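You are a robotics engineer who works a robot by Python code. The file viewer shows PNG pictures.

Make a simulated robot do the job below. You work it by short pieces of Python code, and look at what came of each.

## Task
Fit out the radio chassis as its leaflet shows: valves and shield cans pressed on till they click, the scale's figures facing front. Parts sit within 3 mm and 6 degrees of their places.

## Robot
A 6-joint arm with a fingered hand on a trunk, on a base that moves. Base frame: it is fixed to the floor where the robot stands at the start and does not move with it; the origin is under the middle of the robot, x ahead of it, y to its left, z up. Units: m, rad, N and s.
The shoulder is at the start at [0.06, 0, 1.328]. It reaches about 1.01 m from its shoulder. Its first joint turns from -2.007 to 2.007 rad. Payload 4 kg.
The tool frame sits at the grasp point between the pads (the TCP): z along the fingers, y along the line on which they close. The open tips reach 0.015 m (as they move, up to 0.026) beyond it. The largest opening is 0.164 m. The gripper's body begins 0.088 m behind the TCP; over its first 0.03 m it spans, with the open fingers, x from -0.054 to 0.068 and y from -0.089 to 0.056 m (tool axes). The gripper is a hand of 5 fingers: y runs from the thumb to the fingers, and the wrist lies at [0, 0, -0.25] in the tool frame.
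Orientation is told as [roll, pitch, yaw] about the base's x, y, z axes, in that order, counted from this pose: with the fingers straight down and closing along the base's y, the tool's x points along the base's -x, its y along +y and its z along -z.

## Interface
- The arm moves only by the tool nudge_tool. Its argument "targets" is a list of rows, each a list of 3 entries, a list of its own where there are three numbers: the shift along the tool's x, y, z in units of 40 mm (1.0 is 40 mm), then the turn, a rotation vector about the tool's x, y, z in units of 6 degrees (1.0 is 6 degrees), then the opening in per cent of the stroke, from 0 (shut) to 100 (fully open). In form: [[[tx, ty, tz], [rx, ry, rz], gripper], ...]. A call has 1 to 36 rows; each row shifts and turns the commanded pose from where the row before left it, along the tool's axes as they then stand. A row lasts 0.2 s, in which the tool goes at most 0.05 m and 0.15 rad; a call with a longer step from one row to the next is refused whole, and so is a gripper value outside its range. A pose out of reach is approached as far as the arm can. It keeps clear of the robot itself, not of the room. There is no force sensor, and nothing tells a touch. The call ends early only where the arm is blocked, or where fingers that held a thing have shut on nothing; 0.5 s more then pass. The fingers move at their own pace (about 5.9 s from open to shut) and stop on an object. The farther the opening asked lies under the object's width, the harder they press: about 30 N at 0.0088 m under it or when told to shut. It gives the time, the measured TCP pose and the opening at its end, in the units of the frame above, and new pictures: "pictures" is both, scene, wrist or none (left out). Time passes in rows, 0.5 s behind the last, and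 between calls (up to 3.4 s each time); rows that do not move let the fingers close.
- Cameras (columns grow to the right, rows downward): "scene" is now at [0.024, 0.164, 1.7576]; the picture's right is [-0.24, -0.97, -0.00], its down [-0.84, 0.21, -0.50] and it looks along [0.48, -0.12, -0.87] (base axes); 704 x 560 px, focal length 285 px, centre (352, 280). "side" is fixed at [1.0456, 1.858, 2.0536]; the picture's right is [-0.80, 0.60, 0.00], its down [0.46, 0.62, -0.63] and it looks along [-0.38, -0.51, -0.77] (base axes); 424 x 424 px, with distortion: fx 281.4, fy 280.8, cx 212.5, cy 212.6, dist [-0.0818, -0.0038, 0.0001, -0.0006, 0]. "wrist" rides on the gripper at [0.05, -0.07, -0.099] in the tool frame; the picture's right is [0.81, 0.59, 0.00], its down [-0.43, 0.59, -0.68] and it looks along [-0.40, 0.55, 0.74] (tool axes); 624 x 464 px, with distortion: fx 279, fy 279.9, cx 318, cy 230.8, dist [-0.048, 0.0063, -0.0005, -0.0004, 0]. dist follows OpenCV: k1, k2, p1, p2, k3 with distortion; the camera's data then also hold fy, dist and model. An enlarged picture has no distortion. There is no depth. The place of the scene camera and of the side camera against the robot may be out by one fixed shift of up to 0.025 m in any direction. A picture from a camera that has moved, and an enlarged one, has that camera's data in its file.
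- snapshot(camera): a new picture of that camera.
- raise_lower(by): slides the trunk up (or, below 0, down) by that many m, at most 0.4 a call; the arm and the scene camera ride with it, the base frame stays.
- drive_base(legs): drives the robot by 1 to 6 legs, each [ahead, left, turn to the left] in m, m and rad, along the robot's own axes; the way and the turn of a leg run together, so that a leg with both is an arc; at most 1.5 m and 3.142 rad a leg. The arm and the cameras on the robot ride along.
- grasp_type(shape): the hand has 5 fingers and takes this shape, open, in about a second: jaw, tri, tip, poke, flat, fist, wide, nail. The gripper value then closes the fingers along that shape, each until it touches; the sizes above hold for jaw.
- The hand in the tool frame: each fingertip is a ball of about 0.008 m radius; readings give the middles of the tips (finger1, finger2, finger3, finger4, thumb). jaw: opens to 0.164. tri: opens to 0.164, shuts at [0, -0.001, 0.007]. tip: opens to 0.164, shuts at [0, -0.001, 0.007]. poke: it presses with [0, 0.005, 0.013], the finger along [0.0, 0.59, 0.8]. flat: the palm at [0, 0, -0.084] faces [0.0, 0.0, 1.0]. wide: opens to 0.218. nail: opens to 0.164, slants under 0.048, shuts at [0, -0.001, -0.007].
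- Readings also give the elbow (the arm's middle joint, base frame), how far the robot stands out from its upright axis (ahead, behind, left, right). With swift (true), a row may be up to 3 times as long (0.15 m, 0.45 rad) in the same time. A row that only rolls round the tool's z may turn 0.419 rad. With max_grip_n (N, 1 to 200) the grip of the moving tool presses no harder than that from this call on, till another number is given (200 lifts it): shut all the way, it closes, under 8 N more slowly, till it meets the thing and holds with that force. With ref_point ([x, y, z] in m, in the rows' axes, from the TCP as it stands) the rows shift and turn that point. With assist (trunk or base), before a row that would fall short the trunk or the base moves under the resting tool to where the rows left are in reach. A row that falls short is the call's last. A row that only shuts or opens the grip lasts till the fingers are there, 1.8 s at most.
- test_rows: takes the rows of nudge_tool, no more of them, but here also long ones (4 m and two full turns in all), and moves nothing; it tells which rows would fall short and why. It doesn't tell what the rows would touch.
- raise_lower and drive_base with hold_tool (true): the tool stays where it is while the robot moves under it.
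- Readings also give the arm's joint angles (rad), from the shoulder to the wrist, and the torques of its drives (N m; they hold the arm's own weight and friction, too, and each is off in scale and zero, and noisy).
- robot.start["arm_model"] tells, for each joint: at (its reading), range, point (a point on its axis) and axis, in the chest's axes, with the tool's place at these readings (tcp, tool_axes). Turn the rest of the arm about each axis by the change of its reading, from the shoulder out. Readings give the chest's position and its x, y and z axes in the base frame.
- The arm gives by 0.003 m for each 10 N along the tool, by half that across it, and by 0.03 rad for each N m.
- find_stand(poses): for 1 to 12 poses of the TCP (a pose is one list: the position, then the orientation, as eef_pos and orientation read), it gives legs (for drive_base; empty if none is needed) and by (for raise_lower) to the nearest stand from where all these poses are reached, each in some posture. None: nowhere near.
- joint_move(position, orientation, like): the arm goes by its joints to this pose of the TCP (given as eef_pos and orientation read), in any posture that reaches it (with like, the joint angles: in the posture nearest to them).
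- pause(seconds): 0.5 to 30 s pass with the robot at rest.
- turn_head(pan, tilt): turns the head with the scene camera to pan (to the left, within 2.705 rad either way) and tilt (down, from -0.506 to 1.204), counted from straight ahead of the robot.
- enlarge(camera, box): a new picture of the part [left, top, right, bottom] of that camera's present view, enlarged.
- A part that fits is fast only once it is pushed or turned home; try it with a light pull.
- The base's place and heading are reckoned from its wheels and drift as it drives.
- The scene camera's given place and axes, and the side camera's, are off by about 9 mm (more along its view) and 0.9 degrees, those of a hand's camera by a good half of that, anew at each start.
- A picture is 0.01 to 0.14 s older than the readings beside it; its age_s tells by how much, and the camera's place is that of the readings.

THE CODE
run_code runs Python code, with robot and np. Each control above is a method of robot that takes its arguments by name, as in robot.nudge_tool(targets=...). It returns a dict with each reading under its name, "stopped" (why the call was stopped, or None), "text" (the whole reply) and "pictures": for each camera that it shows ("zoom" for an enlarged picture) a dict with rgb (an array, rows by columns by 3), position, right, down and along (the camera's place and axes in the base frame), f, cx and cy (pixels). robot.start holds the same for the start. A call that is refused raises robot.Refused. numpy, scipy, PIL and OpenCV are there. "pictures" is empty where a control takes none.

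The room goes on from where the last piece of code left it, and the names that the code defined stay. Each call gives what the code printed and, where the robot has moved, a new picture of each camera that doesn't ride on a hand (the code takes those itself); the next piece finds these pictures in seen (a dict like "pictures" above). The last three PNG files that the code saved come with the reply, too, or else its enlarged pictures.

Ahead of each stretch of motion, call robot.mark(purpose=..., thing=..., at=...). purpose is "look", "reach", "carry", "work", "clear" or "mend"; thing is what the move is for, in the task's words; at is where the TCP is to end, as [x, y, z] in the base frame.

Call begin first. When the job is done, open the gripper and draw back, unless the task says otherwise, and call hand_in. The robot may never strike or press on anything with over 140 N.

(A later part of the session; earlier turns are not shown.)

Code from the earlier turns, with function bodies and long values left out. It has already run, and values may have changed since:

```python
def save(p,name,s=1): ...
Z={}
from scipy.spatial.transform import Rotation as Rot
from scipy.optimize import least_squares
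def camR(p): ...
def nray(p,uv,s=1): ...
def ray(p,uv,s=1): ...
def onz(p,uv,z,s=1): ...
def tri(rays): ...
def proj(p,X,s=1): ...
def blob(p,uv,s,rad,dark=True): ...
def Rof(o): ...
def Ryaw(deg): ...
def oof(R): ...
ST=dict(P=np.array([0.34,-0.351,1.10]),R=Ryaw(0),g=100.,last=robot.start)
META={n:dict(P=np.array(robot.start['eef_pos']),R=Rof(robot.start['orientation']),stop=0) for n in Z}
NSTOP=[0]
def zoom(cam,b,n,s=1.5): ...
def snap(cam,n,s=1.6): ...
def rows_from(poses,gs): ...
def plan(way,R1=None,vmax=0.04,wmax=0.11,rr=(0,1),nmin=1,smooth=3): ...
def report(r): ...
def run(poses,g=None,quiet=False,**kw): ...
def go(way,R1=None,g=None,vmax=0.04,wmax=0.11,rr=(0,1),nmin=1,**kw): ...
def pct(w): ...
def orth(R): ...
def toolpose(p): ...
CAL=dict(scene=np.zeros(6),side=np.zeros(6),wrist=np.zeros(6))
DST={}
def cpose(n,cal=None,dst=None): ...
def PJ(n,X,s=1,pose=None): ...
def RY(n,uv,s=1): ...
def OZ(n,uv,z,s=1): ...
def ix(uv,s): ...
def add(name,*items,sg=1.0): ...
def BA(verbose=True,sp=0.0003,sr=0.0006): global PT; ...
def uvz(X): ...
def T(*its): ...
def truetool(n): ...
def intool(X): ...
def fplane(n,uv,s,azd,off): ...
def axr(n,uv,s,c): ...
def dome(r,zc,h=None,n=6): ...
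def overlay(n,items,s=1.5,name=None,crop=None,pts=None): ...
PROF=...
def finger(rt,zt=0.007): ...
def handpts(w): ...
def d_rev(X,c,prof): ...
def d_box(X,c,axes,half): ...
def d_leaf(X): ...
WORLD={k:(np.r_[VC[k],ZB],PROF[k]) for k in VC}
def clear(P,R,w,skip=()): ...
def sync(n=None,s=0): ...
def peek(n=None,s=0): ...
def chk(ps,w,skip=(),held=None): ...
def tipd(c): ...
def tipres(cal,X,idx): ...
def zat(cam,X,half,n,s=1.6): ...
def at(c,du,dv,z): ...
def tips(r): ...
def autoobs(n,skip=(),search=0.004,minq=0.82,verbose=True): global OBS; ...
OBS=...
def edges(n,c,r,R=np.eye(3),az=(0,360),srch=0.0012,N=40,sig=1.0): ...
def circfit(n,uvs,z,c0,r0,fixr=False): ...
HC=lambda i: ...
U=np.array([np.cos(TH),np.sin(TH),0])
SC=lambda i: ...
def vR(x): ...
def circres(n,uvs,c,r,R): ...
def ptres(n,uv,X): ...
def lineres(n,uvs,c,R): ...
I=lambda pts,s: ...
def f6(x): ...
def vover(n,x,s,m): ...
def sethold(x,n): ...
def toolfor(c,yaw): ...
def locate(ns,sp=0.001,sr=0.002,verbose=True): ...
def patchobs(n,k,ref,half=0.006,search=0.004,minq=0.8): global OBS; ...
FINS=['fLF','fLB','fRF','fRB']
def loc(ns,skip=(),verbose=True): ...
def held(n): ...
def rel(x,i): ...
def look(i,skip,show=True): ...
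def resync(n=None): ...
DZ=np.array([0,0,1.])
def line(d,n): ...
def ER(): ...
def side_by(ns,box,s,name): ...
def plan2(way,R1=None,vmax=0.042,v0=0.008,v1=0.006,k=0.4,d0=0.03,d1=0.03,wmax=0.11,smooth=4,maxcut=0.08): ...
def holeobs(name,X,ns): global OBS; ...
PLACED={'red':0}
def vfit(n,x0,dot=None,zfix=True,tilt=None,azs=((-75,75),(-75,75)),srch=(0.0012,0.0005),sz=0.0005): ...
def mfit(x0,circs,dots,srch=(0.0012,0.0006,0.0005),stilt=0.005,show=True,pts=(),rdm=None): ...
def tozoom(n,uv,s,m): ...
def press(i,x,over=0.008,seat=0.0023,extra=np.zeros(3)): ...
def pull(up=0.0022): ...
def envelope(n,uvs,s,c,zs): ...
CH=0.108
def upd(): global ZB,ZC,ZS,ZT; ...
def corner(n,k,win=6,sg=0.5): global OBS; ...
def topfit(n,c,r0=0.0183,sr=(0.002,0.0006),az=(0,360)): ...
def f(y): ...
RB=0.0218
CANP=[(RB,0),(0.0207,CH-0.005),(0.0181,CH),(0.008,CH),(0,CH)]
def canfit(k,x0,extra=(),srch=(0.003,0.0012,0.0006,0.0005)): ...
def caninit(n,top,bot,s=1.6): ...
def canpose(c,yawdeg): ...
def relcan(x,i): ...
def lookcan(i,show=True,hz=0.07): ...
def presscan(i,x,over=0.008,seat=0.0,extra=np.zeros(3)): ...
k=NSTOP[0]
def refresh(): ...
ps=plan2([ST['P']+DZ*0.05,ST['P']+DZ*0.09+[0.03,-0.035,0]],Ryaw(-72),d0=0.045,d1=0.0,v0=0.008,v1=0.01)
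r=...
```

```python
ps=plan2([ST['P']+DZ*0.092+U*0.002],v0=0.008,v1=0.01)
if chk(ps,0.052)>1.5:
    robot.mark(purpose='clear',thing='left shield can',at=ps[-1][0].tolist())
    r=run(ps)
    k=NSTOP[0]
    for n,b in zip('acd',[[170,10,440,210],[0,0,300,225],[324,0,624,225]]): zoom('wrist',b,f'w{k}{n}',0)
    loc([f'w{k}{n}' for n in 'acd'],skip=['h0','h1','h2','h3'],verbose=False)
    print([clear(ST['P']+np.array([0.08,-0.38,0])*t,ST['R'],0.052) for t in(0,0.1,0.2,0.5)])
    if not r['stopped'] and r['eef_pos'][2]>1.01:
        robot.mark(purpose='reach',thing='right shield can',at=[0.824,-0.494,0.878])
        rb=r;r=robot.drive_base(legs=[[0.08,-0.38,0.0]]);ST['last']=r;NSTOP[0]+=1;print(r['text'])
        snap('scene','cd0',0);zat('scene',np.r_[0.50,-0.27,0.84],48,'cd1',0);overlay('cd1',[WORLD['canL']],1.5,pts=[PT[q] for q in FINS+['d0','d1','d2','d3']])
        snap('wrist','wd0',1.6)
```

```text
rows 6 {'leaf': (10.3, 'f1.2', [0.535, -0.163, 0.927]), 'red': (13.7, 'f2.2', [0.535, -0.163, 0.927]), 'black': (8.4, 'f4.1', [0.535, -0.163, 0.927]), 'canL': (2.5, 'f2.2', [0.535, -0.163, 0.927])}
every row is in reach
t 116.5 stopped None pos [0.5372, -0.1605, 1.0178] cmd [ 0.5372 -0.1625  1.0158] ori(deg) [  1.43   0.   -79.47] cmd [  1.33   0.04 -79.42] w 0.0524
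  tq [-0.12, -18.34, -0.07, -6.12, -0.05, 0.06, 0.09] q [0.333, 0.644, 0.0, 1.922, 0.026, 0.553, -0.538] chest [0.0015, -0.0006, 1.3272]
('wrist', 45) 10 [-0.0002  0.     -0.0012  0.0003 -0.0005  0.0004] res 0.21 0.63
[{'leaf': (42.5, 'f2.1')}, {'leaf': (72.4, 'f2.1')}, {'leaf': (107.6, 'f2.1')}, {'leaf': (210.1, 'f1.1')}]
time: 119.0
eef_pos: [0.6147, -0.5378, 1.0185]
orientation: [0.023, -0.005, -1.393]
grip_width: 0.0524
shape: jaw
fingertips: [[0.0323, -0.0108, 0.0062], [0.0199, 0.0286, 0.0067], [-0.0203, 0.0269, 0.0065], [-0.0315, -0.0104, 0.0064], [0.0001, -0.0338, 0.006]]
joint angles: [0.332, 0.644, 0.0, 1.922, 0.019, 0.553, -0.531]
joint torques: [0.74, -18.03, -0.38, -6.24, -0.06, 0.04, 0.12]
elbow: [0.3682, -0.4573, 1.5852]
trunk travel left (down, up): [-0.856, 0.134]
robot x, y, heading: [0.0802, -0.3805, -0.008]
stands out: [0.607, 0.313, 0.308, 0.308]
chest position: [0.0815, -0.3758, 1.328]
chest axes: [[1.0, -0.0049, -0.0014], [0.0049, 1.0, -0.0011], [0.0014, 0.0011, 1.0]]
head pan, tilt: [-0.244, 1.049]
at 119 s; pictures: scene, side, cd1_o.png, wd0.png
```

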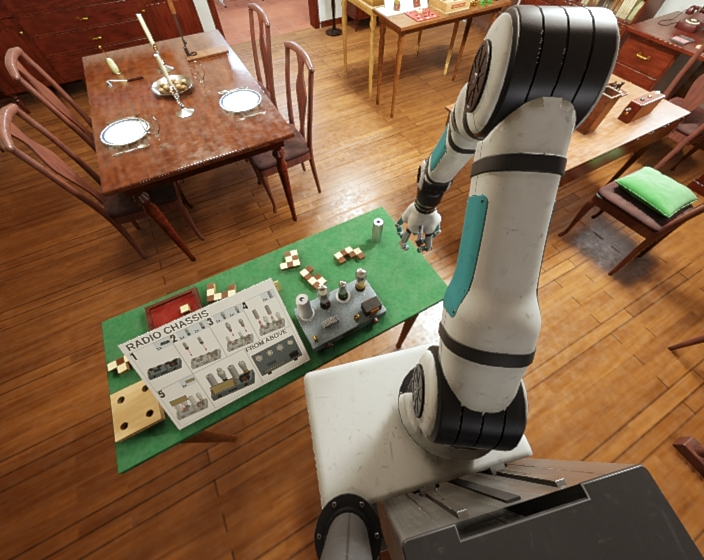

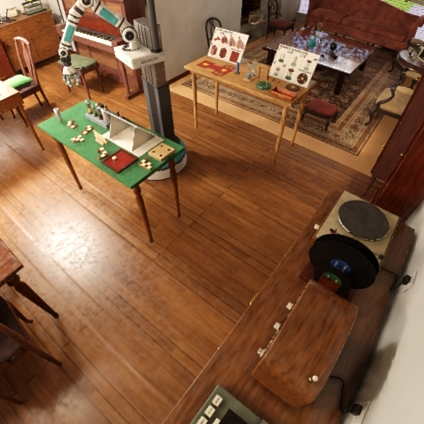

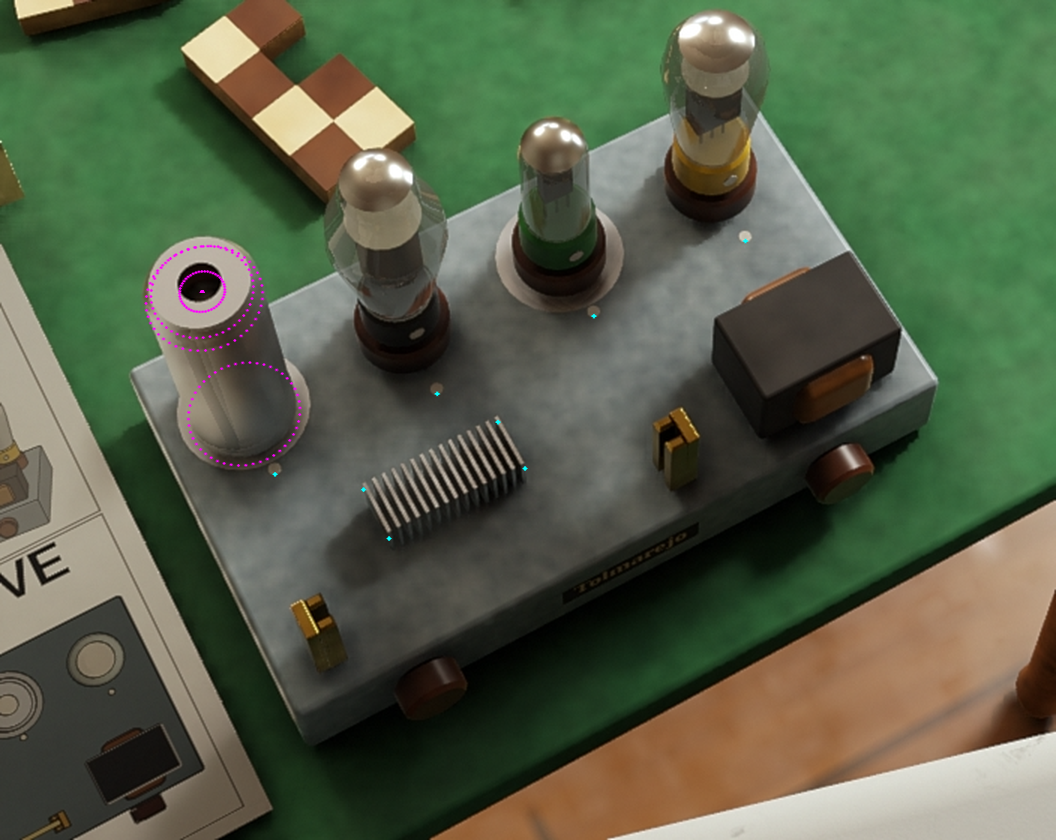

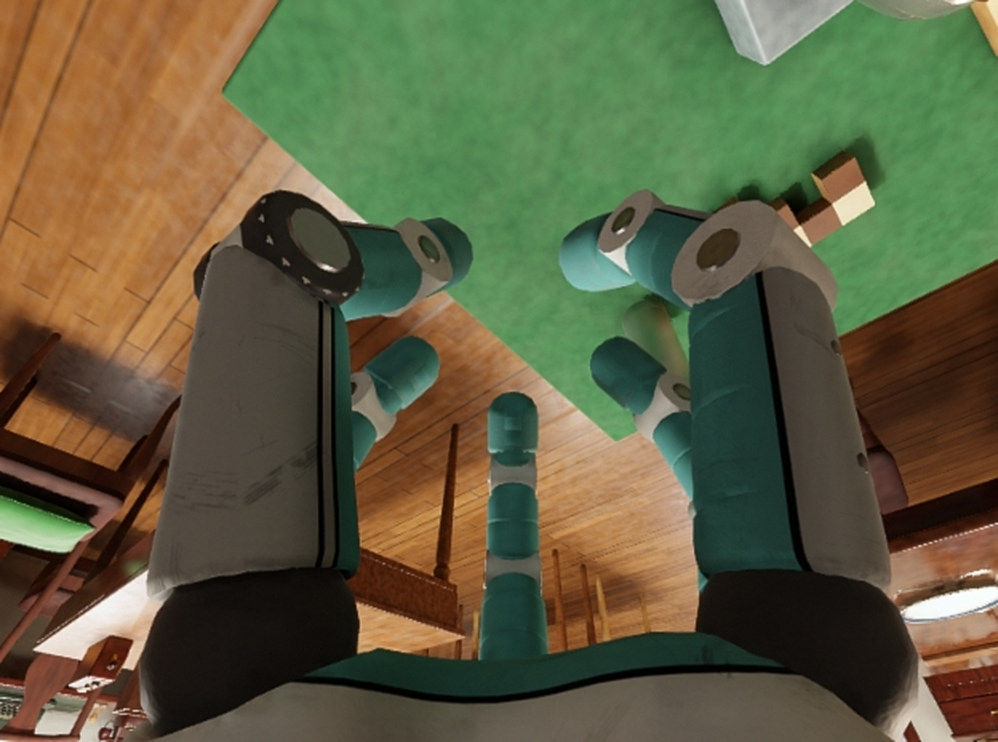

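```python
KD=NSTOP[0]
zat('scene',np.r_[0.50,-0.25,0.83],26,'cd2',0);zat('scene',PT['canR']-DZ*0.04,24,'cd3',0);zat('scene',PT['holeG']*0.5+PT['holeR']*0.5,28,'cd4',0)
for n in('cd1','cd2'): autoobs(n,['h0','h1','h2','h3'],search=0.006,minq=0.75)
def discobs(n,name,X,r0,sr=(0.005,0.002,0.001)):
    c,r_,e=topfit(n,X,r0,sr);print(n,name,(c-X)*1000,r_,e);OBS.append((n,name,PJ(n,c),0.5))
key=('scene',KD)
def fitodo(ns):
    ob=[o for o in OBS if o[0] in ns and o[1] in PT];c0=np.array([0.08,-0.38,0])
    def pose(n,y):
        o,R=cpose(n,None,{});Rz=Rot.from_euler('z',y[2]).as_matrix();return Rz@(o-c0)+c0+[y[0],y[1],0],Rz@R
    s=least_squares(lambda y:np.concatenate([(PJ(o[0],PT[o[1]],1,pose(o[0],y))-o[2])/o[3] for o in ob]),np.zeros(3),x_scale=0.001);print('odo',s.x,s.fun.round(1))
    Rz=Rot.from_euler('z',s.x[2]).as_matrix();return Rz,c0-Rz@c0+[s.x[0],s.x[1],0]
Rz,tz=fitodo(['cd1','cd2'])
inv=lambda X:Rz.T@(X-tz)
discobs('cd3','canR',inv(PT['canR']),0.008);discobs('cd4','holeG',inv(PT['holeG']),0.011);discobs('cd4','holeR',inv(PT['holeR']),0.011)
ODO=fitodo(['cd1','cd2','cd3','cd4'])
zat('scene',np.r_[0.42,-0.19,0.84],16,'gL',1.5);zat('scene',np.r_[0.465,-0.34,0.84],16,'gR',1.5)
zat('side',np.r_[0.655,-0.01,0.82],17,'sSc',2.4)
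```

```text
cd1 {'d0': [-0.0, -1.9], 'd1': [-0.1, -1.8], 'd2': [-0.1, -1.9], 'd3': [-0.1, -1.9]}
cd2 {'d0': [-0.1, -1.9], 'd1': [-0.1, -1.9], 'd2': [-0.1, -1.8]}
odo [-0.002  -0.      0.0007] [-0.2 -0.3  0.1 -0.3 -0.2  0.3 -0.3  0.5  0.7 -0.1 -0.1  0.2 -0.3 -0.1]
cd3 canR [ 0.3818 -0.5036  0.    ] 0.007821357712142053 0.053
cd4 holeG [-0.1271  1.1703  0.    ] 0.0111308705557442 0.053
cd4 holeR [0.05   0.6787 0.    ] 0.011095453059084794 0.063
odo [-0.0019 -0.0002  0.0007] [-1.   0.2 -0.7  0.2 -1.   0.8 -1.   1.  -0.8  0.9 -1.5  1.2 -1.7  0.8 -3.1  2.8  7.3 -2.4  3.3 -0.1]
at 119 s; pictures: gL.png, gR.png, sSc.png
```

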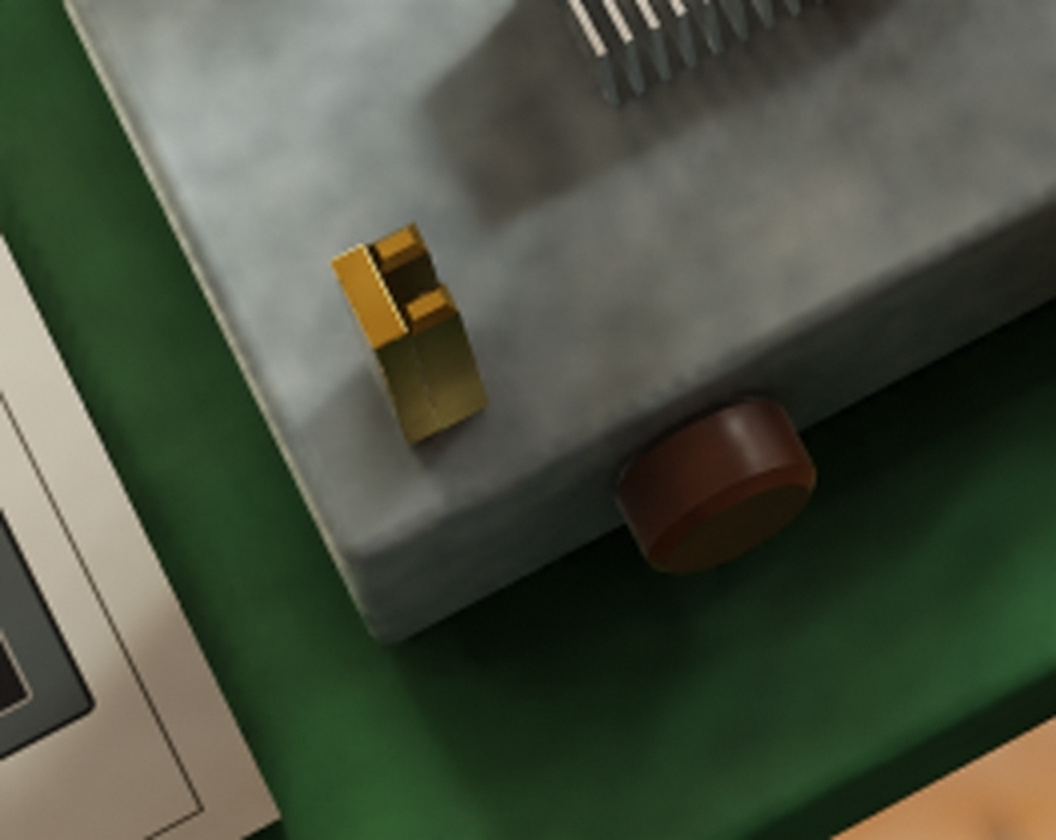

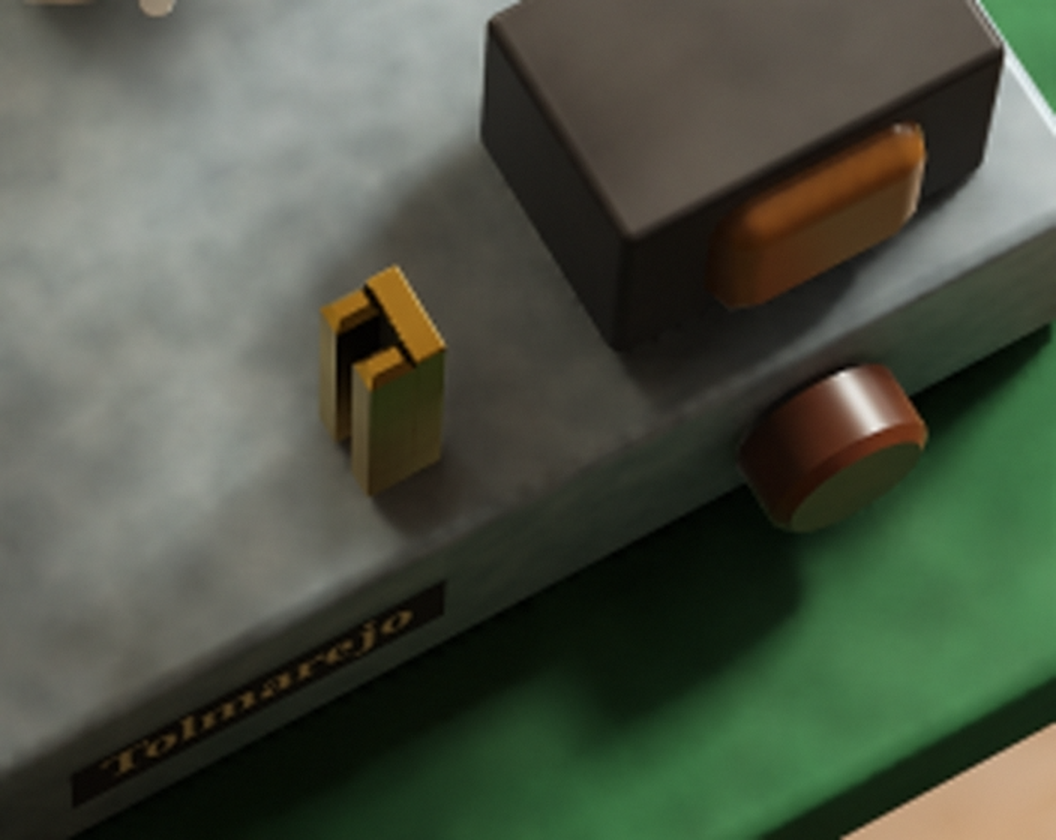

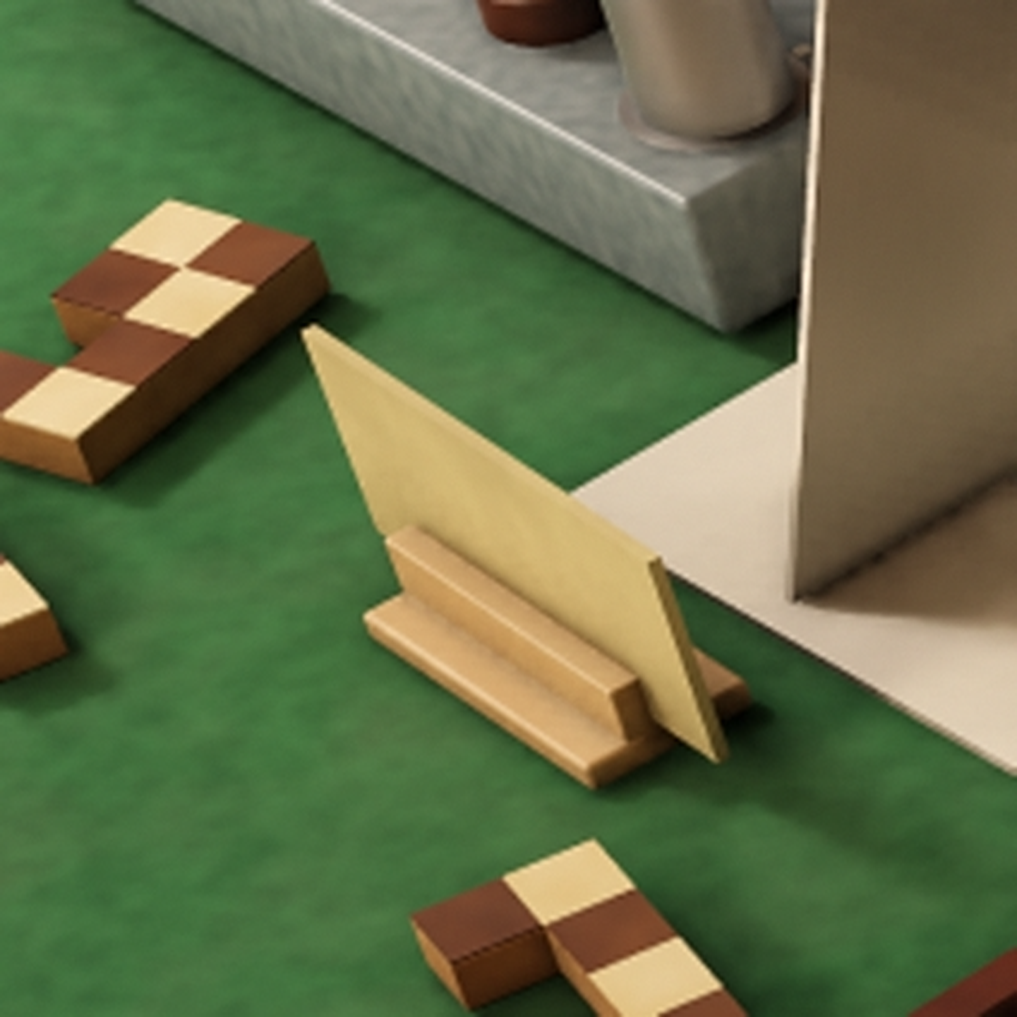

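```python
def applyodo(p):
    if p['cam']!='side' and not p.get('odo'):
        Rz,tz=ODO;p['position']=Rz@np.array(p['position'])+tz
        for q in('right','down','along'): p[q]=Rz@np.array(p[q])
        p.pop('R',None);p['odo']=True
for n,p in Z.items():
    if META[n]['stop']>=KD: applyodo(p)
_zoom,_snap=zoom,snap
def zoom(cam,b,n,s=1.5):
    p=_zoom(cam,b,n,s);applyodo(p);return p
def snap(cam,n,s=1.6):
    p=_snap(cam,n,s);applyodo(p);return p
BA(0,sp=0.0011,sr=0.002);upd();refresh();print(CAL,PT['canR'],SC(2),ZC)
ST['P'],ST['R']=toolpose(Z['wd0']);print(ST['P'],np.degrees(oof(ST['R'])))
G=np.r_[PT['canR'][:2],ZT]
ps=plan2([G+[0,0,0.235],G+[0,0,CH+0.038]],Ryaw(-74.5),d0=0.0,d1=0.03,v0=0.012)
if chk(ps,0.052)>5:
    robot.mark(purpose='reach',thing='right shield can',at=(G+DZ*(CH-0.006)).tolist())
    r=run(ps);tips(r);k=NSTOP[0];peek(f'w{k}',1.6);print(k)
    zoom('wrist',[195,30,445,250],f'w{k}r',0);overlay(f'w{k}r',[WORLD['canR']],1.6)
    zat('side',G+DZ*0.08,18,f's{k}',0);overlay(f's{k}',[WORLD['canR']],2.4)
```

```text
{'scene': array([ 0.0051,  0.0012,  0.0387,  0.0081, -0.0081, -0.0085]), 'side': array([-0.0025, -0.0013,  0.026 , -0.0003,  0.0069, -0.0021]), 'wrist': array([-0.0023,  0.0017, -0.0003,  0.0032,  0.0038, -0.0052])} [ 0.824  -0.4945  0.8859] [ 0.575  -0.2971  0.8373] 0.8224279381043359
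[ 0.614  -0.5397  1.0165] [  1.3441  -0.2107 -79.6894]
rows 11 {'leaf': (380.1, 'f1.0', [0.707, -0.52, 1.015])}
every row is in reach
t 121.6 stopped None pos [0.8268, -0.4958, 0.9258] cmd [ 0.824  -0.4945  0.9238] ori(deg) [ -0.06   0.4  -74.43] cmd [  0.    0.  -74.5] w 0.0524
  tq [-0.22, -26.34, -0.42, -7.25, -0.01, -0.11, 0.02] q [0.169, 1.285, 0.0, 0.934, 0.007, 0.925, -0.45] chest [0.083, -0.3767, 1.3277]
  tips r [34.1 34.8 33.7 33.2 33.8] z [6.2 6.7 6.5 6.4 6. ]
  true [ 0.8239 -0.4979  0.9249] [ -0.15   0.29 -74.46] err mm [-0.1 -3.3  1. ] deg [0.24 0.23 0.04]
47
at 122 s; pictures: scene, side, w47.png, w47r_o.png, s47_o.png
```

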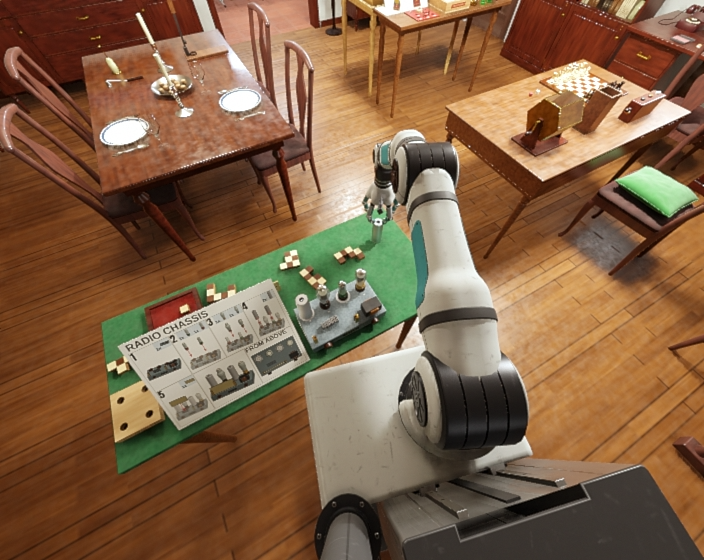

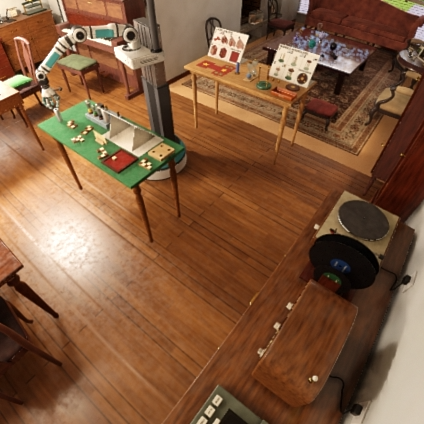

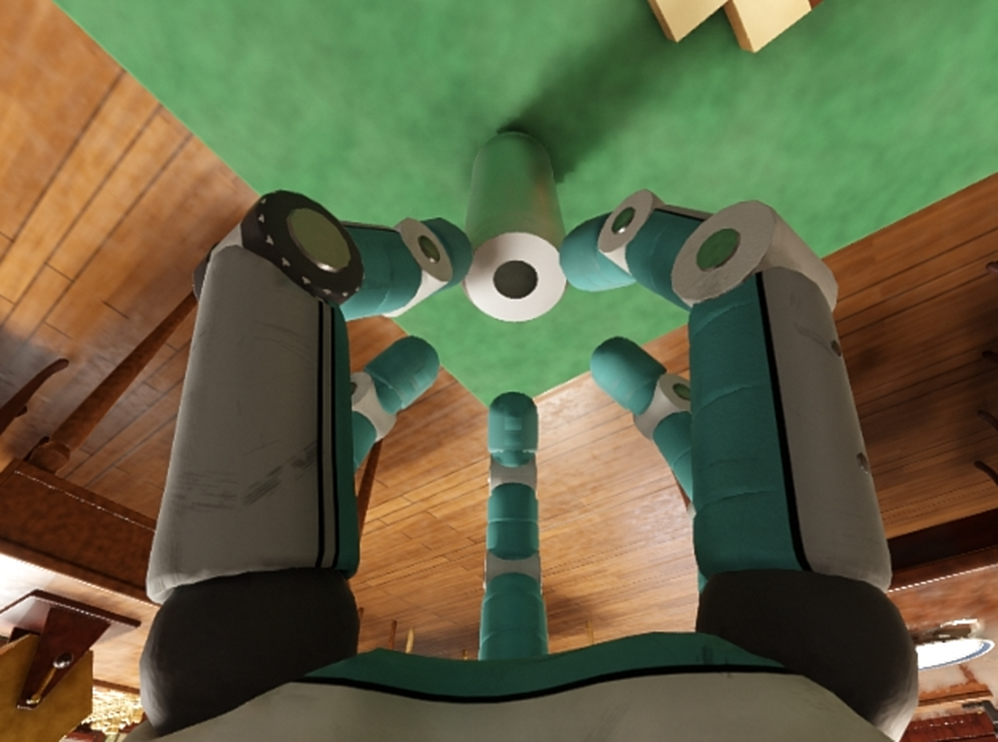

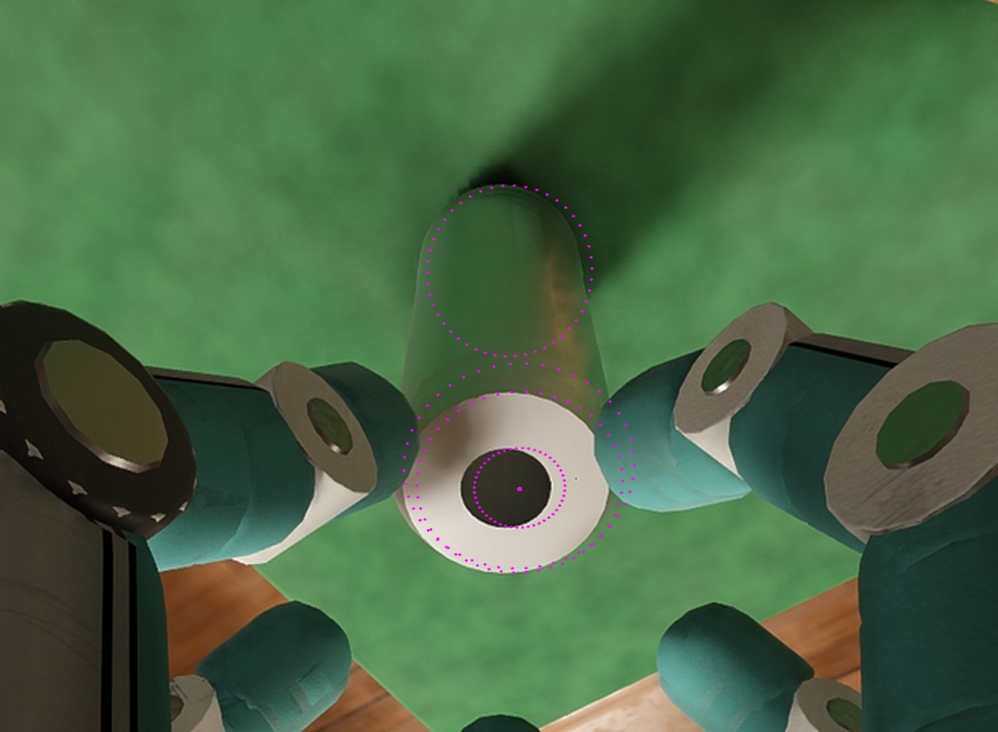

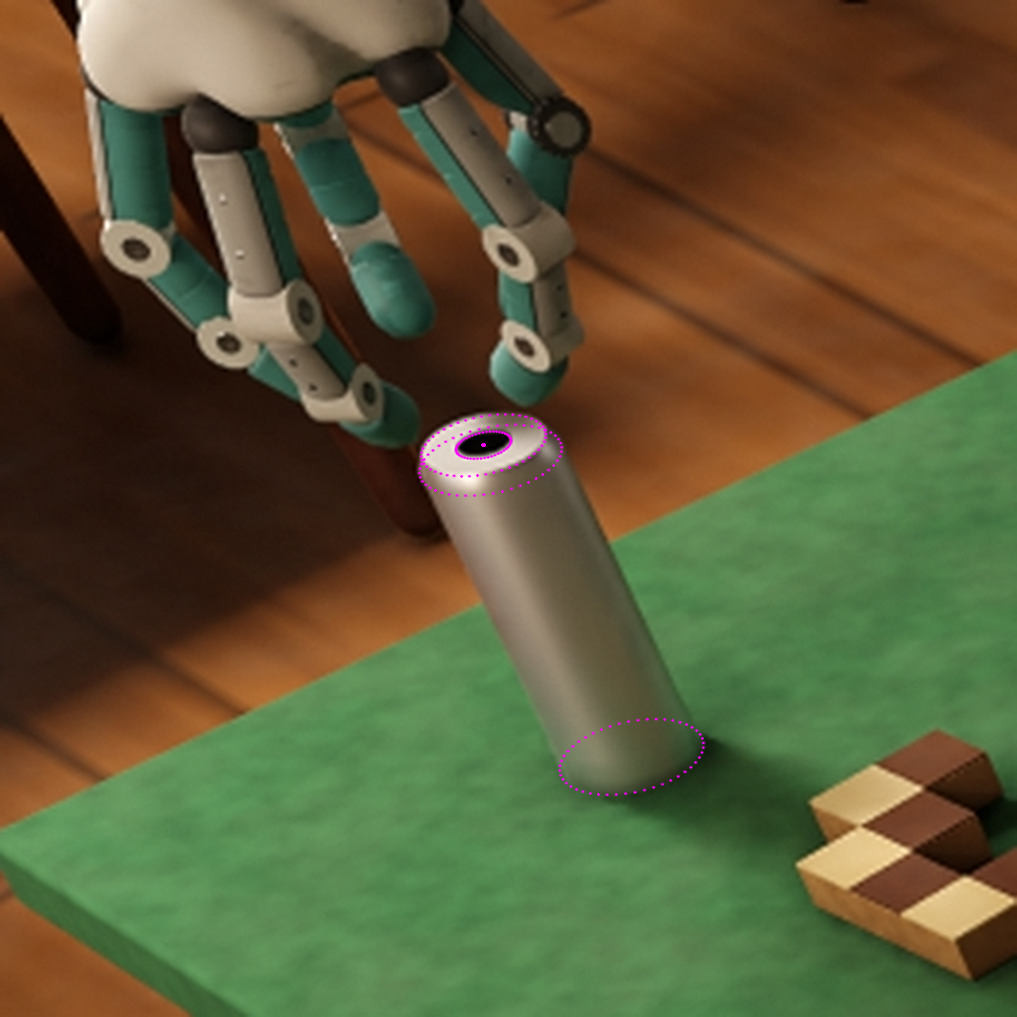

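```python
import inspect
print([o for o in OBS if o[1]=='canR'] if isinstance(OBS,list) else OBS.get('canR'))
c,r0,e=topfit('w47r',OZ('w47r',(506,487),PT['canR'][2],1.6),0.008)
print(c,r0,e,PT['canR'])
peek('w47r',1.6)
```

```text
[('canR', 'canR', array([368.5   , 157.1667]), 1.0), ('sc', 'canR', array([121.375, 145.125]), 1.0), ('w0', 'canR', array([  5.4375, 213.5625]), 1.0), ('cd3', 'canR', array([368.2886, 196.2153]), 0.5)]
[ 0.8233 -0.4968  0.8859] 0.007965003789184149 0.031 [ 0.824  -0.4945  0.8859]
  true [ 0.8239 -0.4979  0.9249] [ -0.15   0.29 -74.46] err mm [-0.1 -3.3  1. ] deg [0.24 0.23 0.04]
at 122 s; pictures: w47r.png
```

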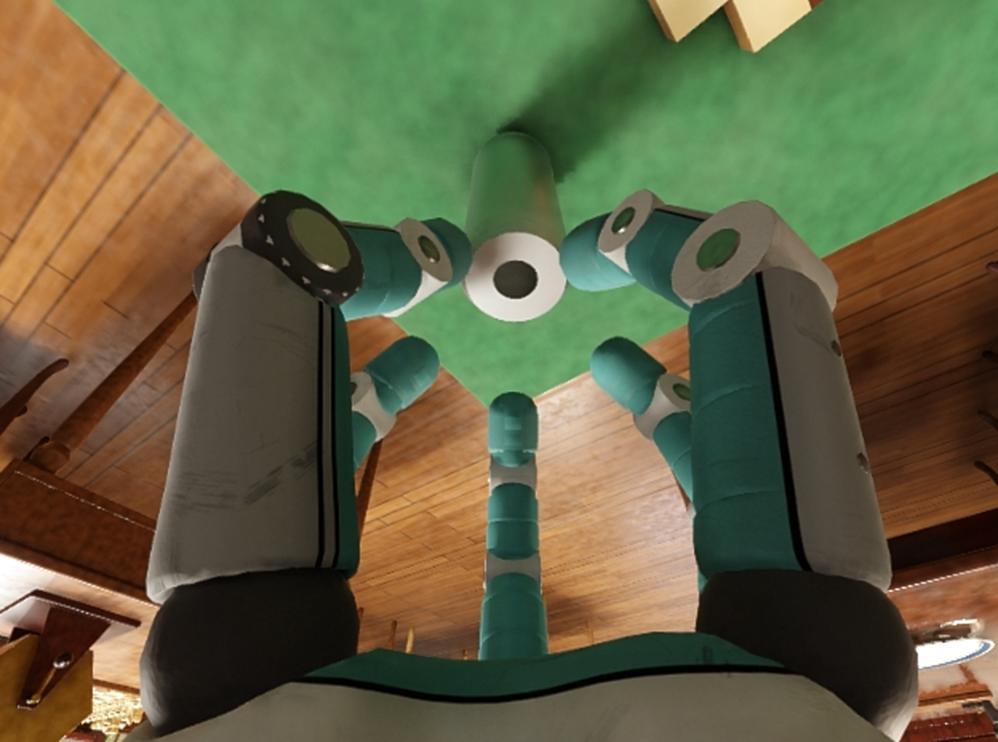

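```python
zoom('wrist',[185,70,455,290],'w47r',0)
c,r0,e=topfit('w47r',OZ('w47r',(506,487),PT['canR'][2],1.6),0.008);print(c,r0,e)
OBS.append(('w47r','canR',PJ('w47r',c,1),0.3))
locate(['w47r'],sp=0.002,sr=0.001);resync('w47r');print(ST['P'],np.degrees(oof(ST['R'])))
G=np.r_[PT['canR'][:2],ZT+CH-0.007];R=Ryaw(-74.5)
ps=plan2([G],R);print(len(ps))
robot.mark(purpose='reach',thing='right shield can',at=G.tolist())
r=run(ps)
k=NSTOP[0];zoom('wrist',[185,70,455,290],f'w{k}r',1.6)
```

```text
[ 0.8513 -0.5063  0.8859] 0.007861863056675451 0.192
('wrist', 47) 1 [ 0.0019 -0.0231 -0.0003  0.0002  0.0001  0.    ] res 0.06 0.08
[ 0.8084 -0.49    0.9095] [ -0.1599   0.3026 -74.4569]
4
t 122.7 stopped None pos [0.8401, -0.4989, 0.8998] cmd [ 0.824  -0.4945  0.8788] ori(deg) [ -0.06  -0.23 -74.43] cmd [  0.    0.  -74.5] w 0.053
  tq [0.03, -20.96, -0.02, -6.25, 0.07, -1.21, 0.05] q [0.168, 1.408, 0.0, 0.763, -0.003, 0.97, -0.442] chest [0.0814, -0.3775, 1.3276]
at 123 s; pictures: scene, side, w48r.png
```

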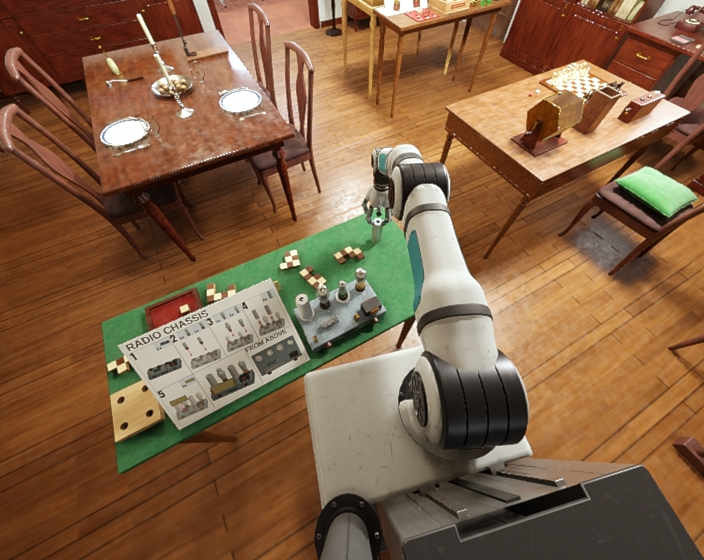

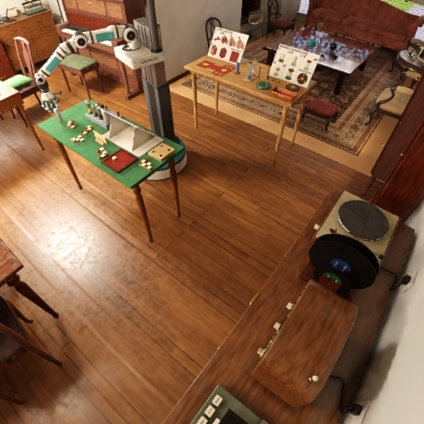

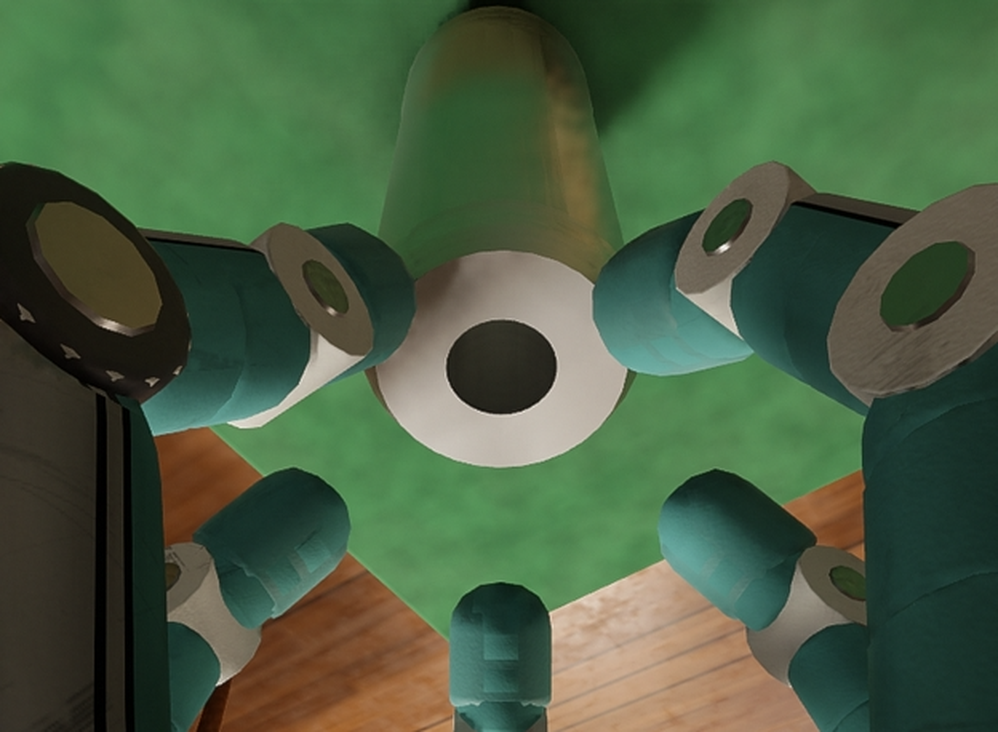

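```python
OBS[:]=[o for o in OBS if o[0]!='w47r'];DST.pop(('wrist',47),None)
P,R=toolpose(Z['w48r']);print(P,np.degrees(oof(R)))
c,r0,e=topfit('w48r',OZ('w48r',(501,367),PT['canR'][2],1.6),0.008);print(c,r0,e)
b=OZ('w48r',(498,7),ZT,1.6);o,_=cpose('w48r');ee=(b-o)*[1,1,0];b=b+ee/np.linalg.norm(ee)*RB;print(b)
zat('scene',PT['canR']-DZ*0.03,22,'c48',1.5);zat('side',PT['canR']-DZ*0.03,18,'s48',2.4)
overlay('w48r',[(np.r_[c[:2],ZT],CANP)],1.6)
```

```text
[ 0.8403 -0.5     0.8989] [ -0.1098  -0.2016 -74.328 ]
[ 0.827  -0.4955  0.8859] 0.007944987694494945 0.024
[ 0.8261 -0.4956  0.7778]
at 123 s; pictures: c48.png, s48.png, w48r_o.png
```

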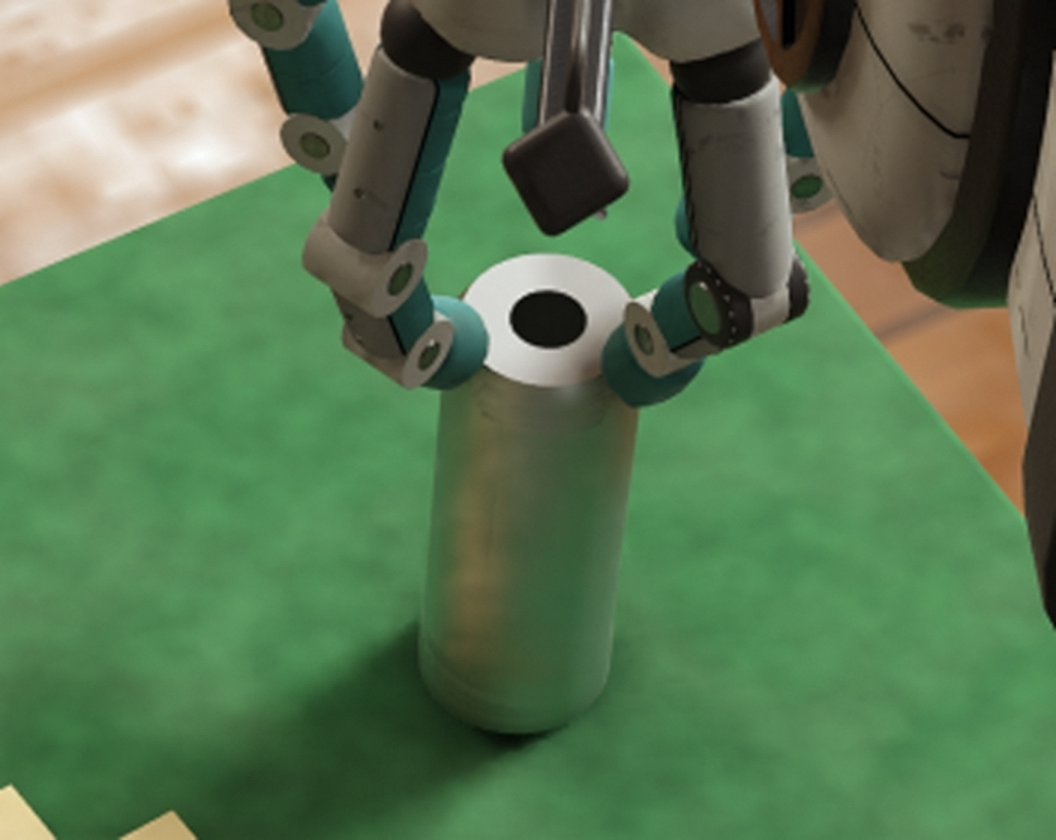

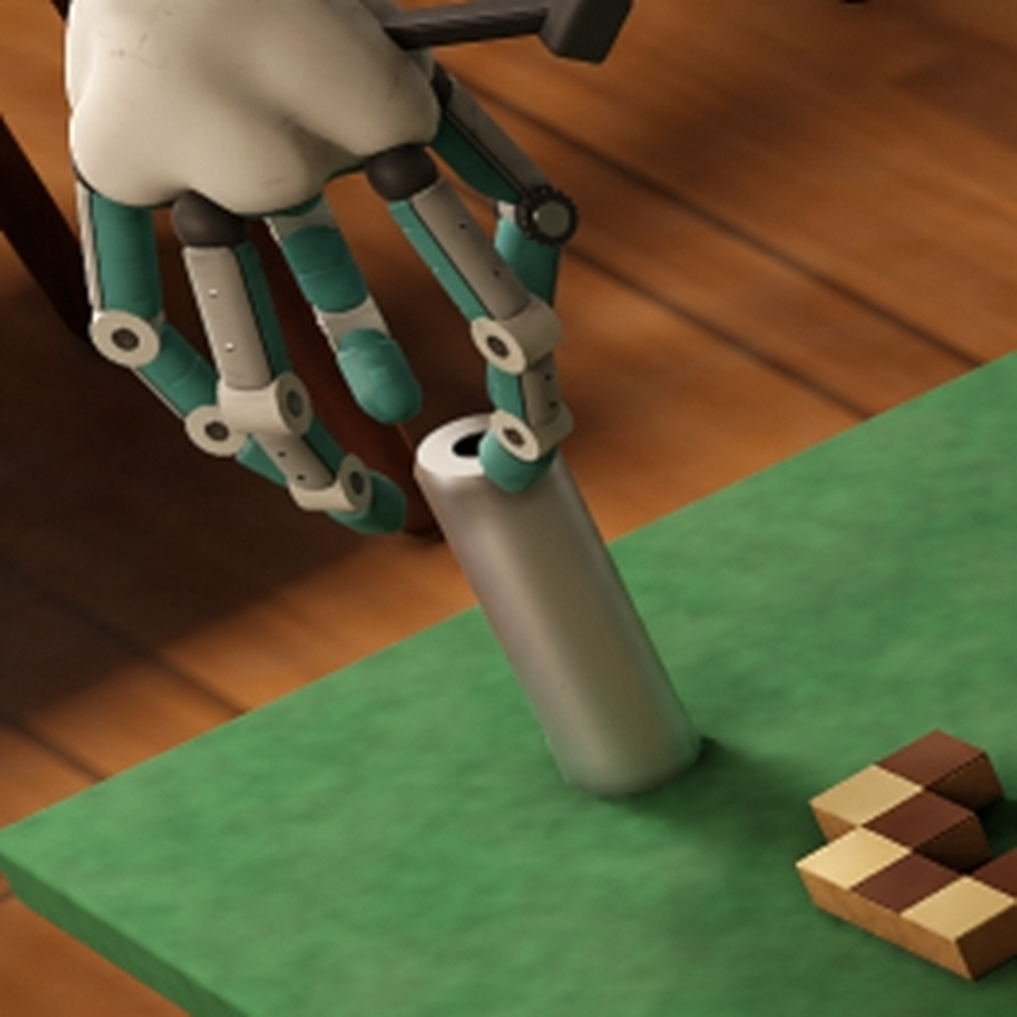

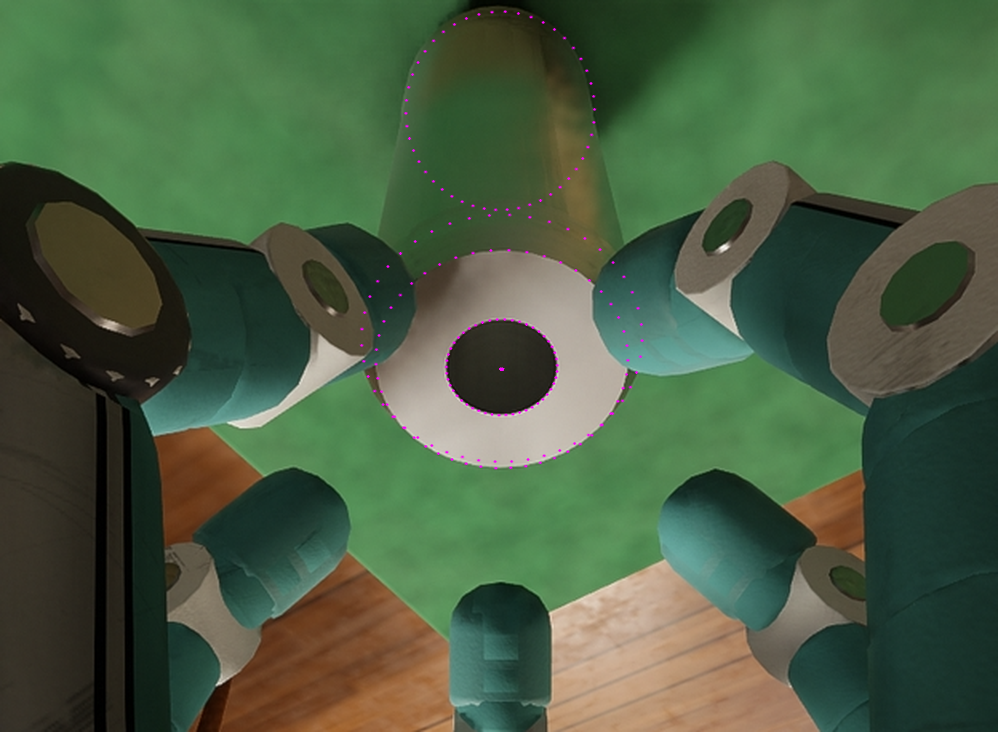

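```python
C0=PT['canR'].copy()
ST['P']=np.r_[C0[:2]+[0.0152,-0.0052],0.8942];ST['R']=Ryaw(-74.5);R=ST['R'];P0=ST['P'].copy()
G=np.r_[C0[:2],ZT+CH-0.007]
ps=[(P0+DZ*0.005,R),(P0+DZ*0.0085+(G-P0)*[1,1,0]*0.08,R),(P0+DZ*0.0095+(G-P0)*[1,1,0]*0.5,R),(P0+DZ*0.007+(G-P0)*[1,1,0]*0.92,R),(G+DZ*0.015,R),(G+DZ*0.006,R),(G,R)]
robot.mark(purpose='mend',thing='right shield can',at=G.tolist())
r=run(ps)
k=NSTOP[0];zoom('wrist',[185,70,455,290],f'w{k}r',1.6);print(k,toolpose(Z[f'w{k}r'])[0])
```

```text
t 124.5 stopped None pos [0.8272, -0.4947, 0.8793] cmd [ 0.824  -0.4945  0.8788] ori(deg) [  0.11  -0.46 -74.37] cmd [  0.    0.  -74.5] w 0.0523
  tq [0.13, -26.47, -0.21, -7.6, 0.0, -0.16, 0.05] q [0.164, 1.384, 0.0, 0.866, -0.005, 0.887, -0.436] chest [0.0833, -0.3777, 1.3271]
49 [ 0.8236 -0.4965  0.8777]
at 125 s; pictures: scene, side, w49r.png
```

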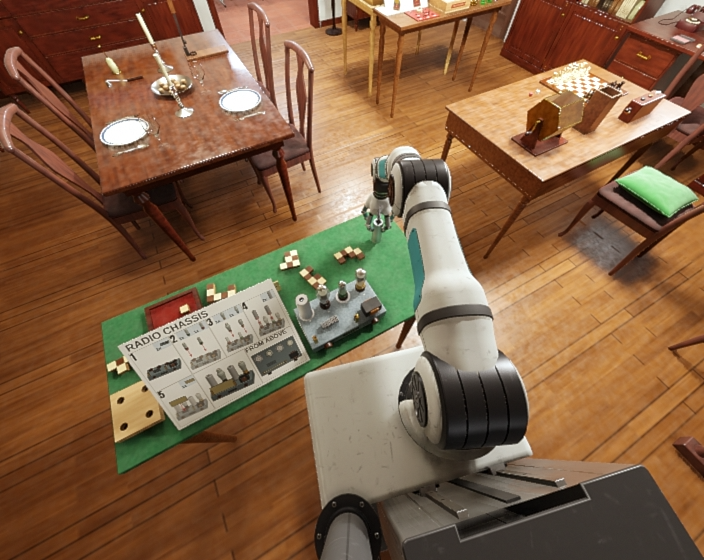

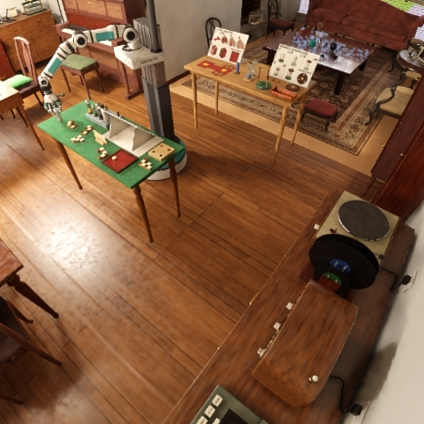

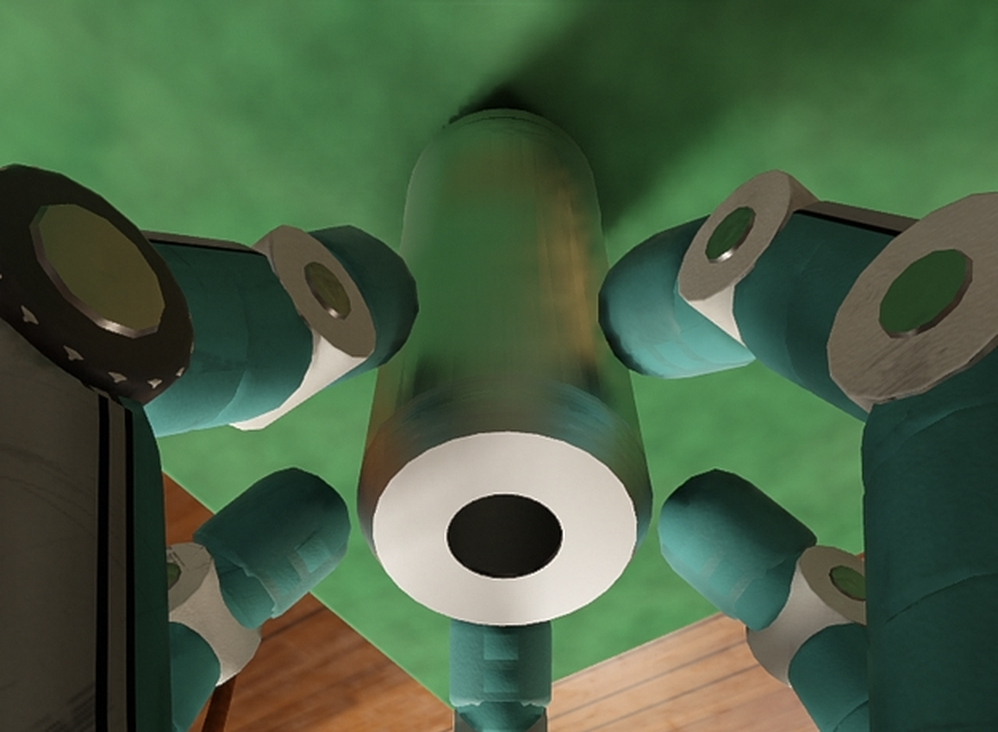

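```python
DST[('wrist',49)]=np.zeros(6)
x=canfit(49,caninit('w49r',(504,536),(501,108)))
P,R=truetool('w49r');print(x,P,R.T@(x[:3]+vR(x)[:,2]*CH-P),R.T@(x[:3]-P),R.T@vR(x)[:,2])
```

```text
mfit [ 0.8234 -0.4965  0.7773] [ -0.02   0.12 195.01] [(30, 0.01, 0.02), (30, -0.02, 0.02), (30, -0.01, 0.05)]
[ 0.8234 -0.4965  0.7773 -0.0003  0.0021  3.4036] [ 0.8236 -0.4965  0.8777] [-0.      0.0001 -0.0076] [ 0.0008 -0.0003  0.1004] [-0.0071  0.0033 -1.    ]
at 125 s; pictures: none, as the robot has not moved
```

```python
resync('w49r');ST['P']=np.array([0.824,-0.4945,0.8782])
robot.mark(purpose='reach',thing='right shield can',at=ST['P'].tolist())
r=run([(ST['P'],ST['R'])],0.,max_grip_n=20)
k=NSTOP[0];zoom('wrist',[185,70,455,290],f'w{k}r',1.6);print(k,r['fingertips'])
```

```text
t 126.0 stopped None pos [0.8272, -0.4946, 0.8793] cmd [ 0.824  -0.4945  0.8782] ori(deg) [  0.11  -0.46 -74.37] cmd [  0.07  -0.39 -74.35] w 0.0378
  tq [0.44, -26.78, -0.19, -7.34, -0.02, -0.04, 0.02] q [0.164, 1.384, 0.0, 0.866, -0.005, 0.885, -0.436] chest [0.0833, -0.3777, 1.327]
50 [[0.0259, -0.0085, 0.0057], [0.0148, 0.0205, 0.0069], [-0.0145, 0.0206, 0.0062], [-0.0244, -0.007, 0.0056], [-0.0002, -0.0274, 0.0058]]
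at 126 s; pictures: scene, side, w50r.png
```

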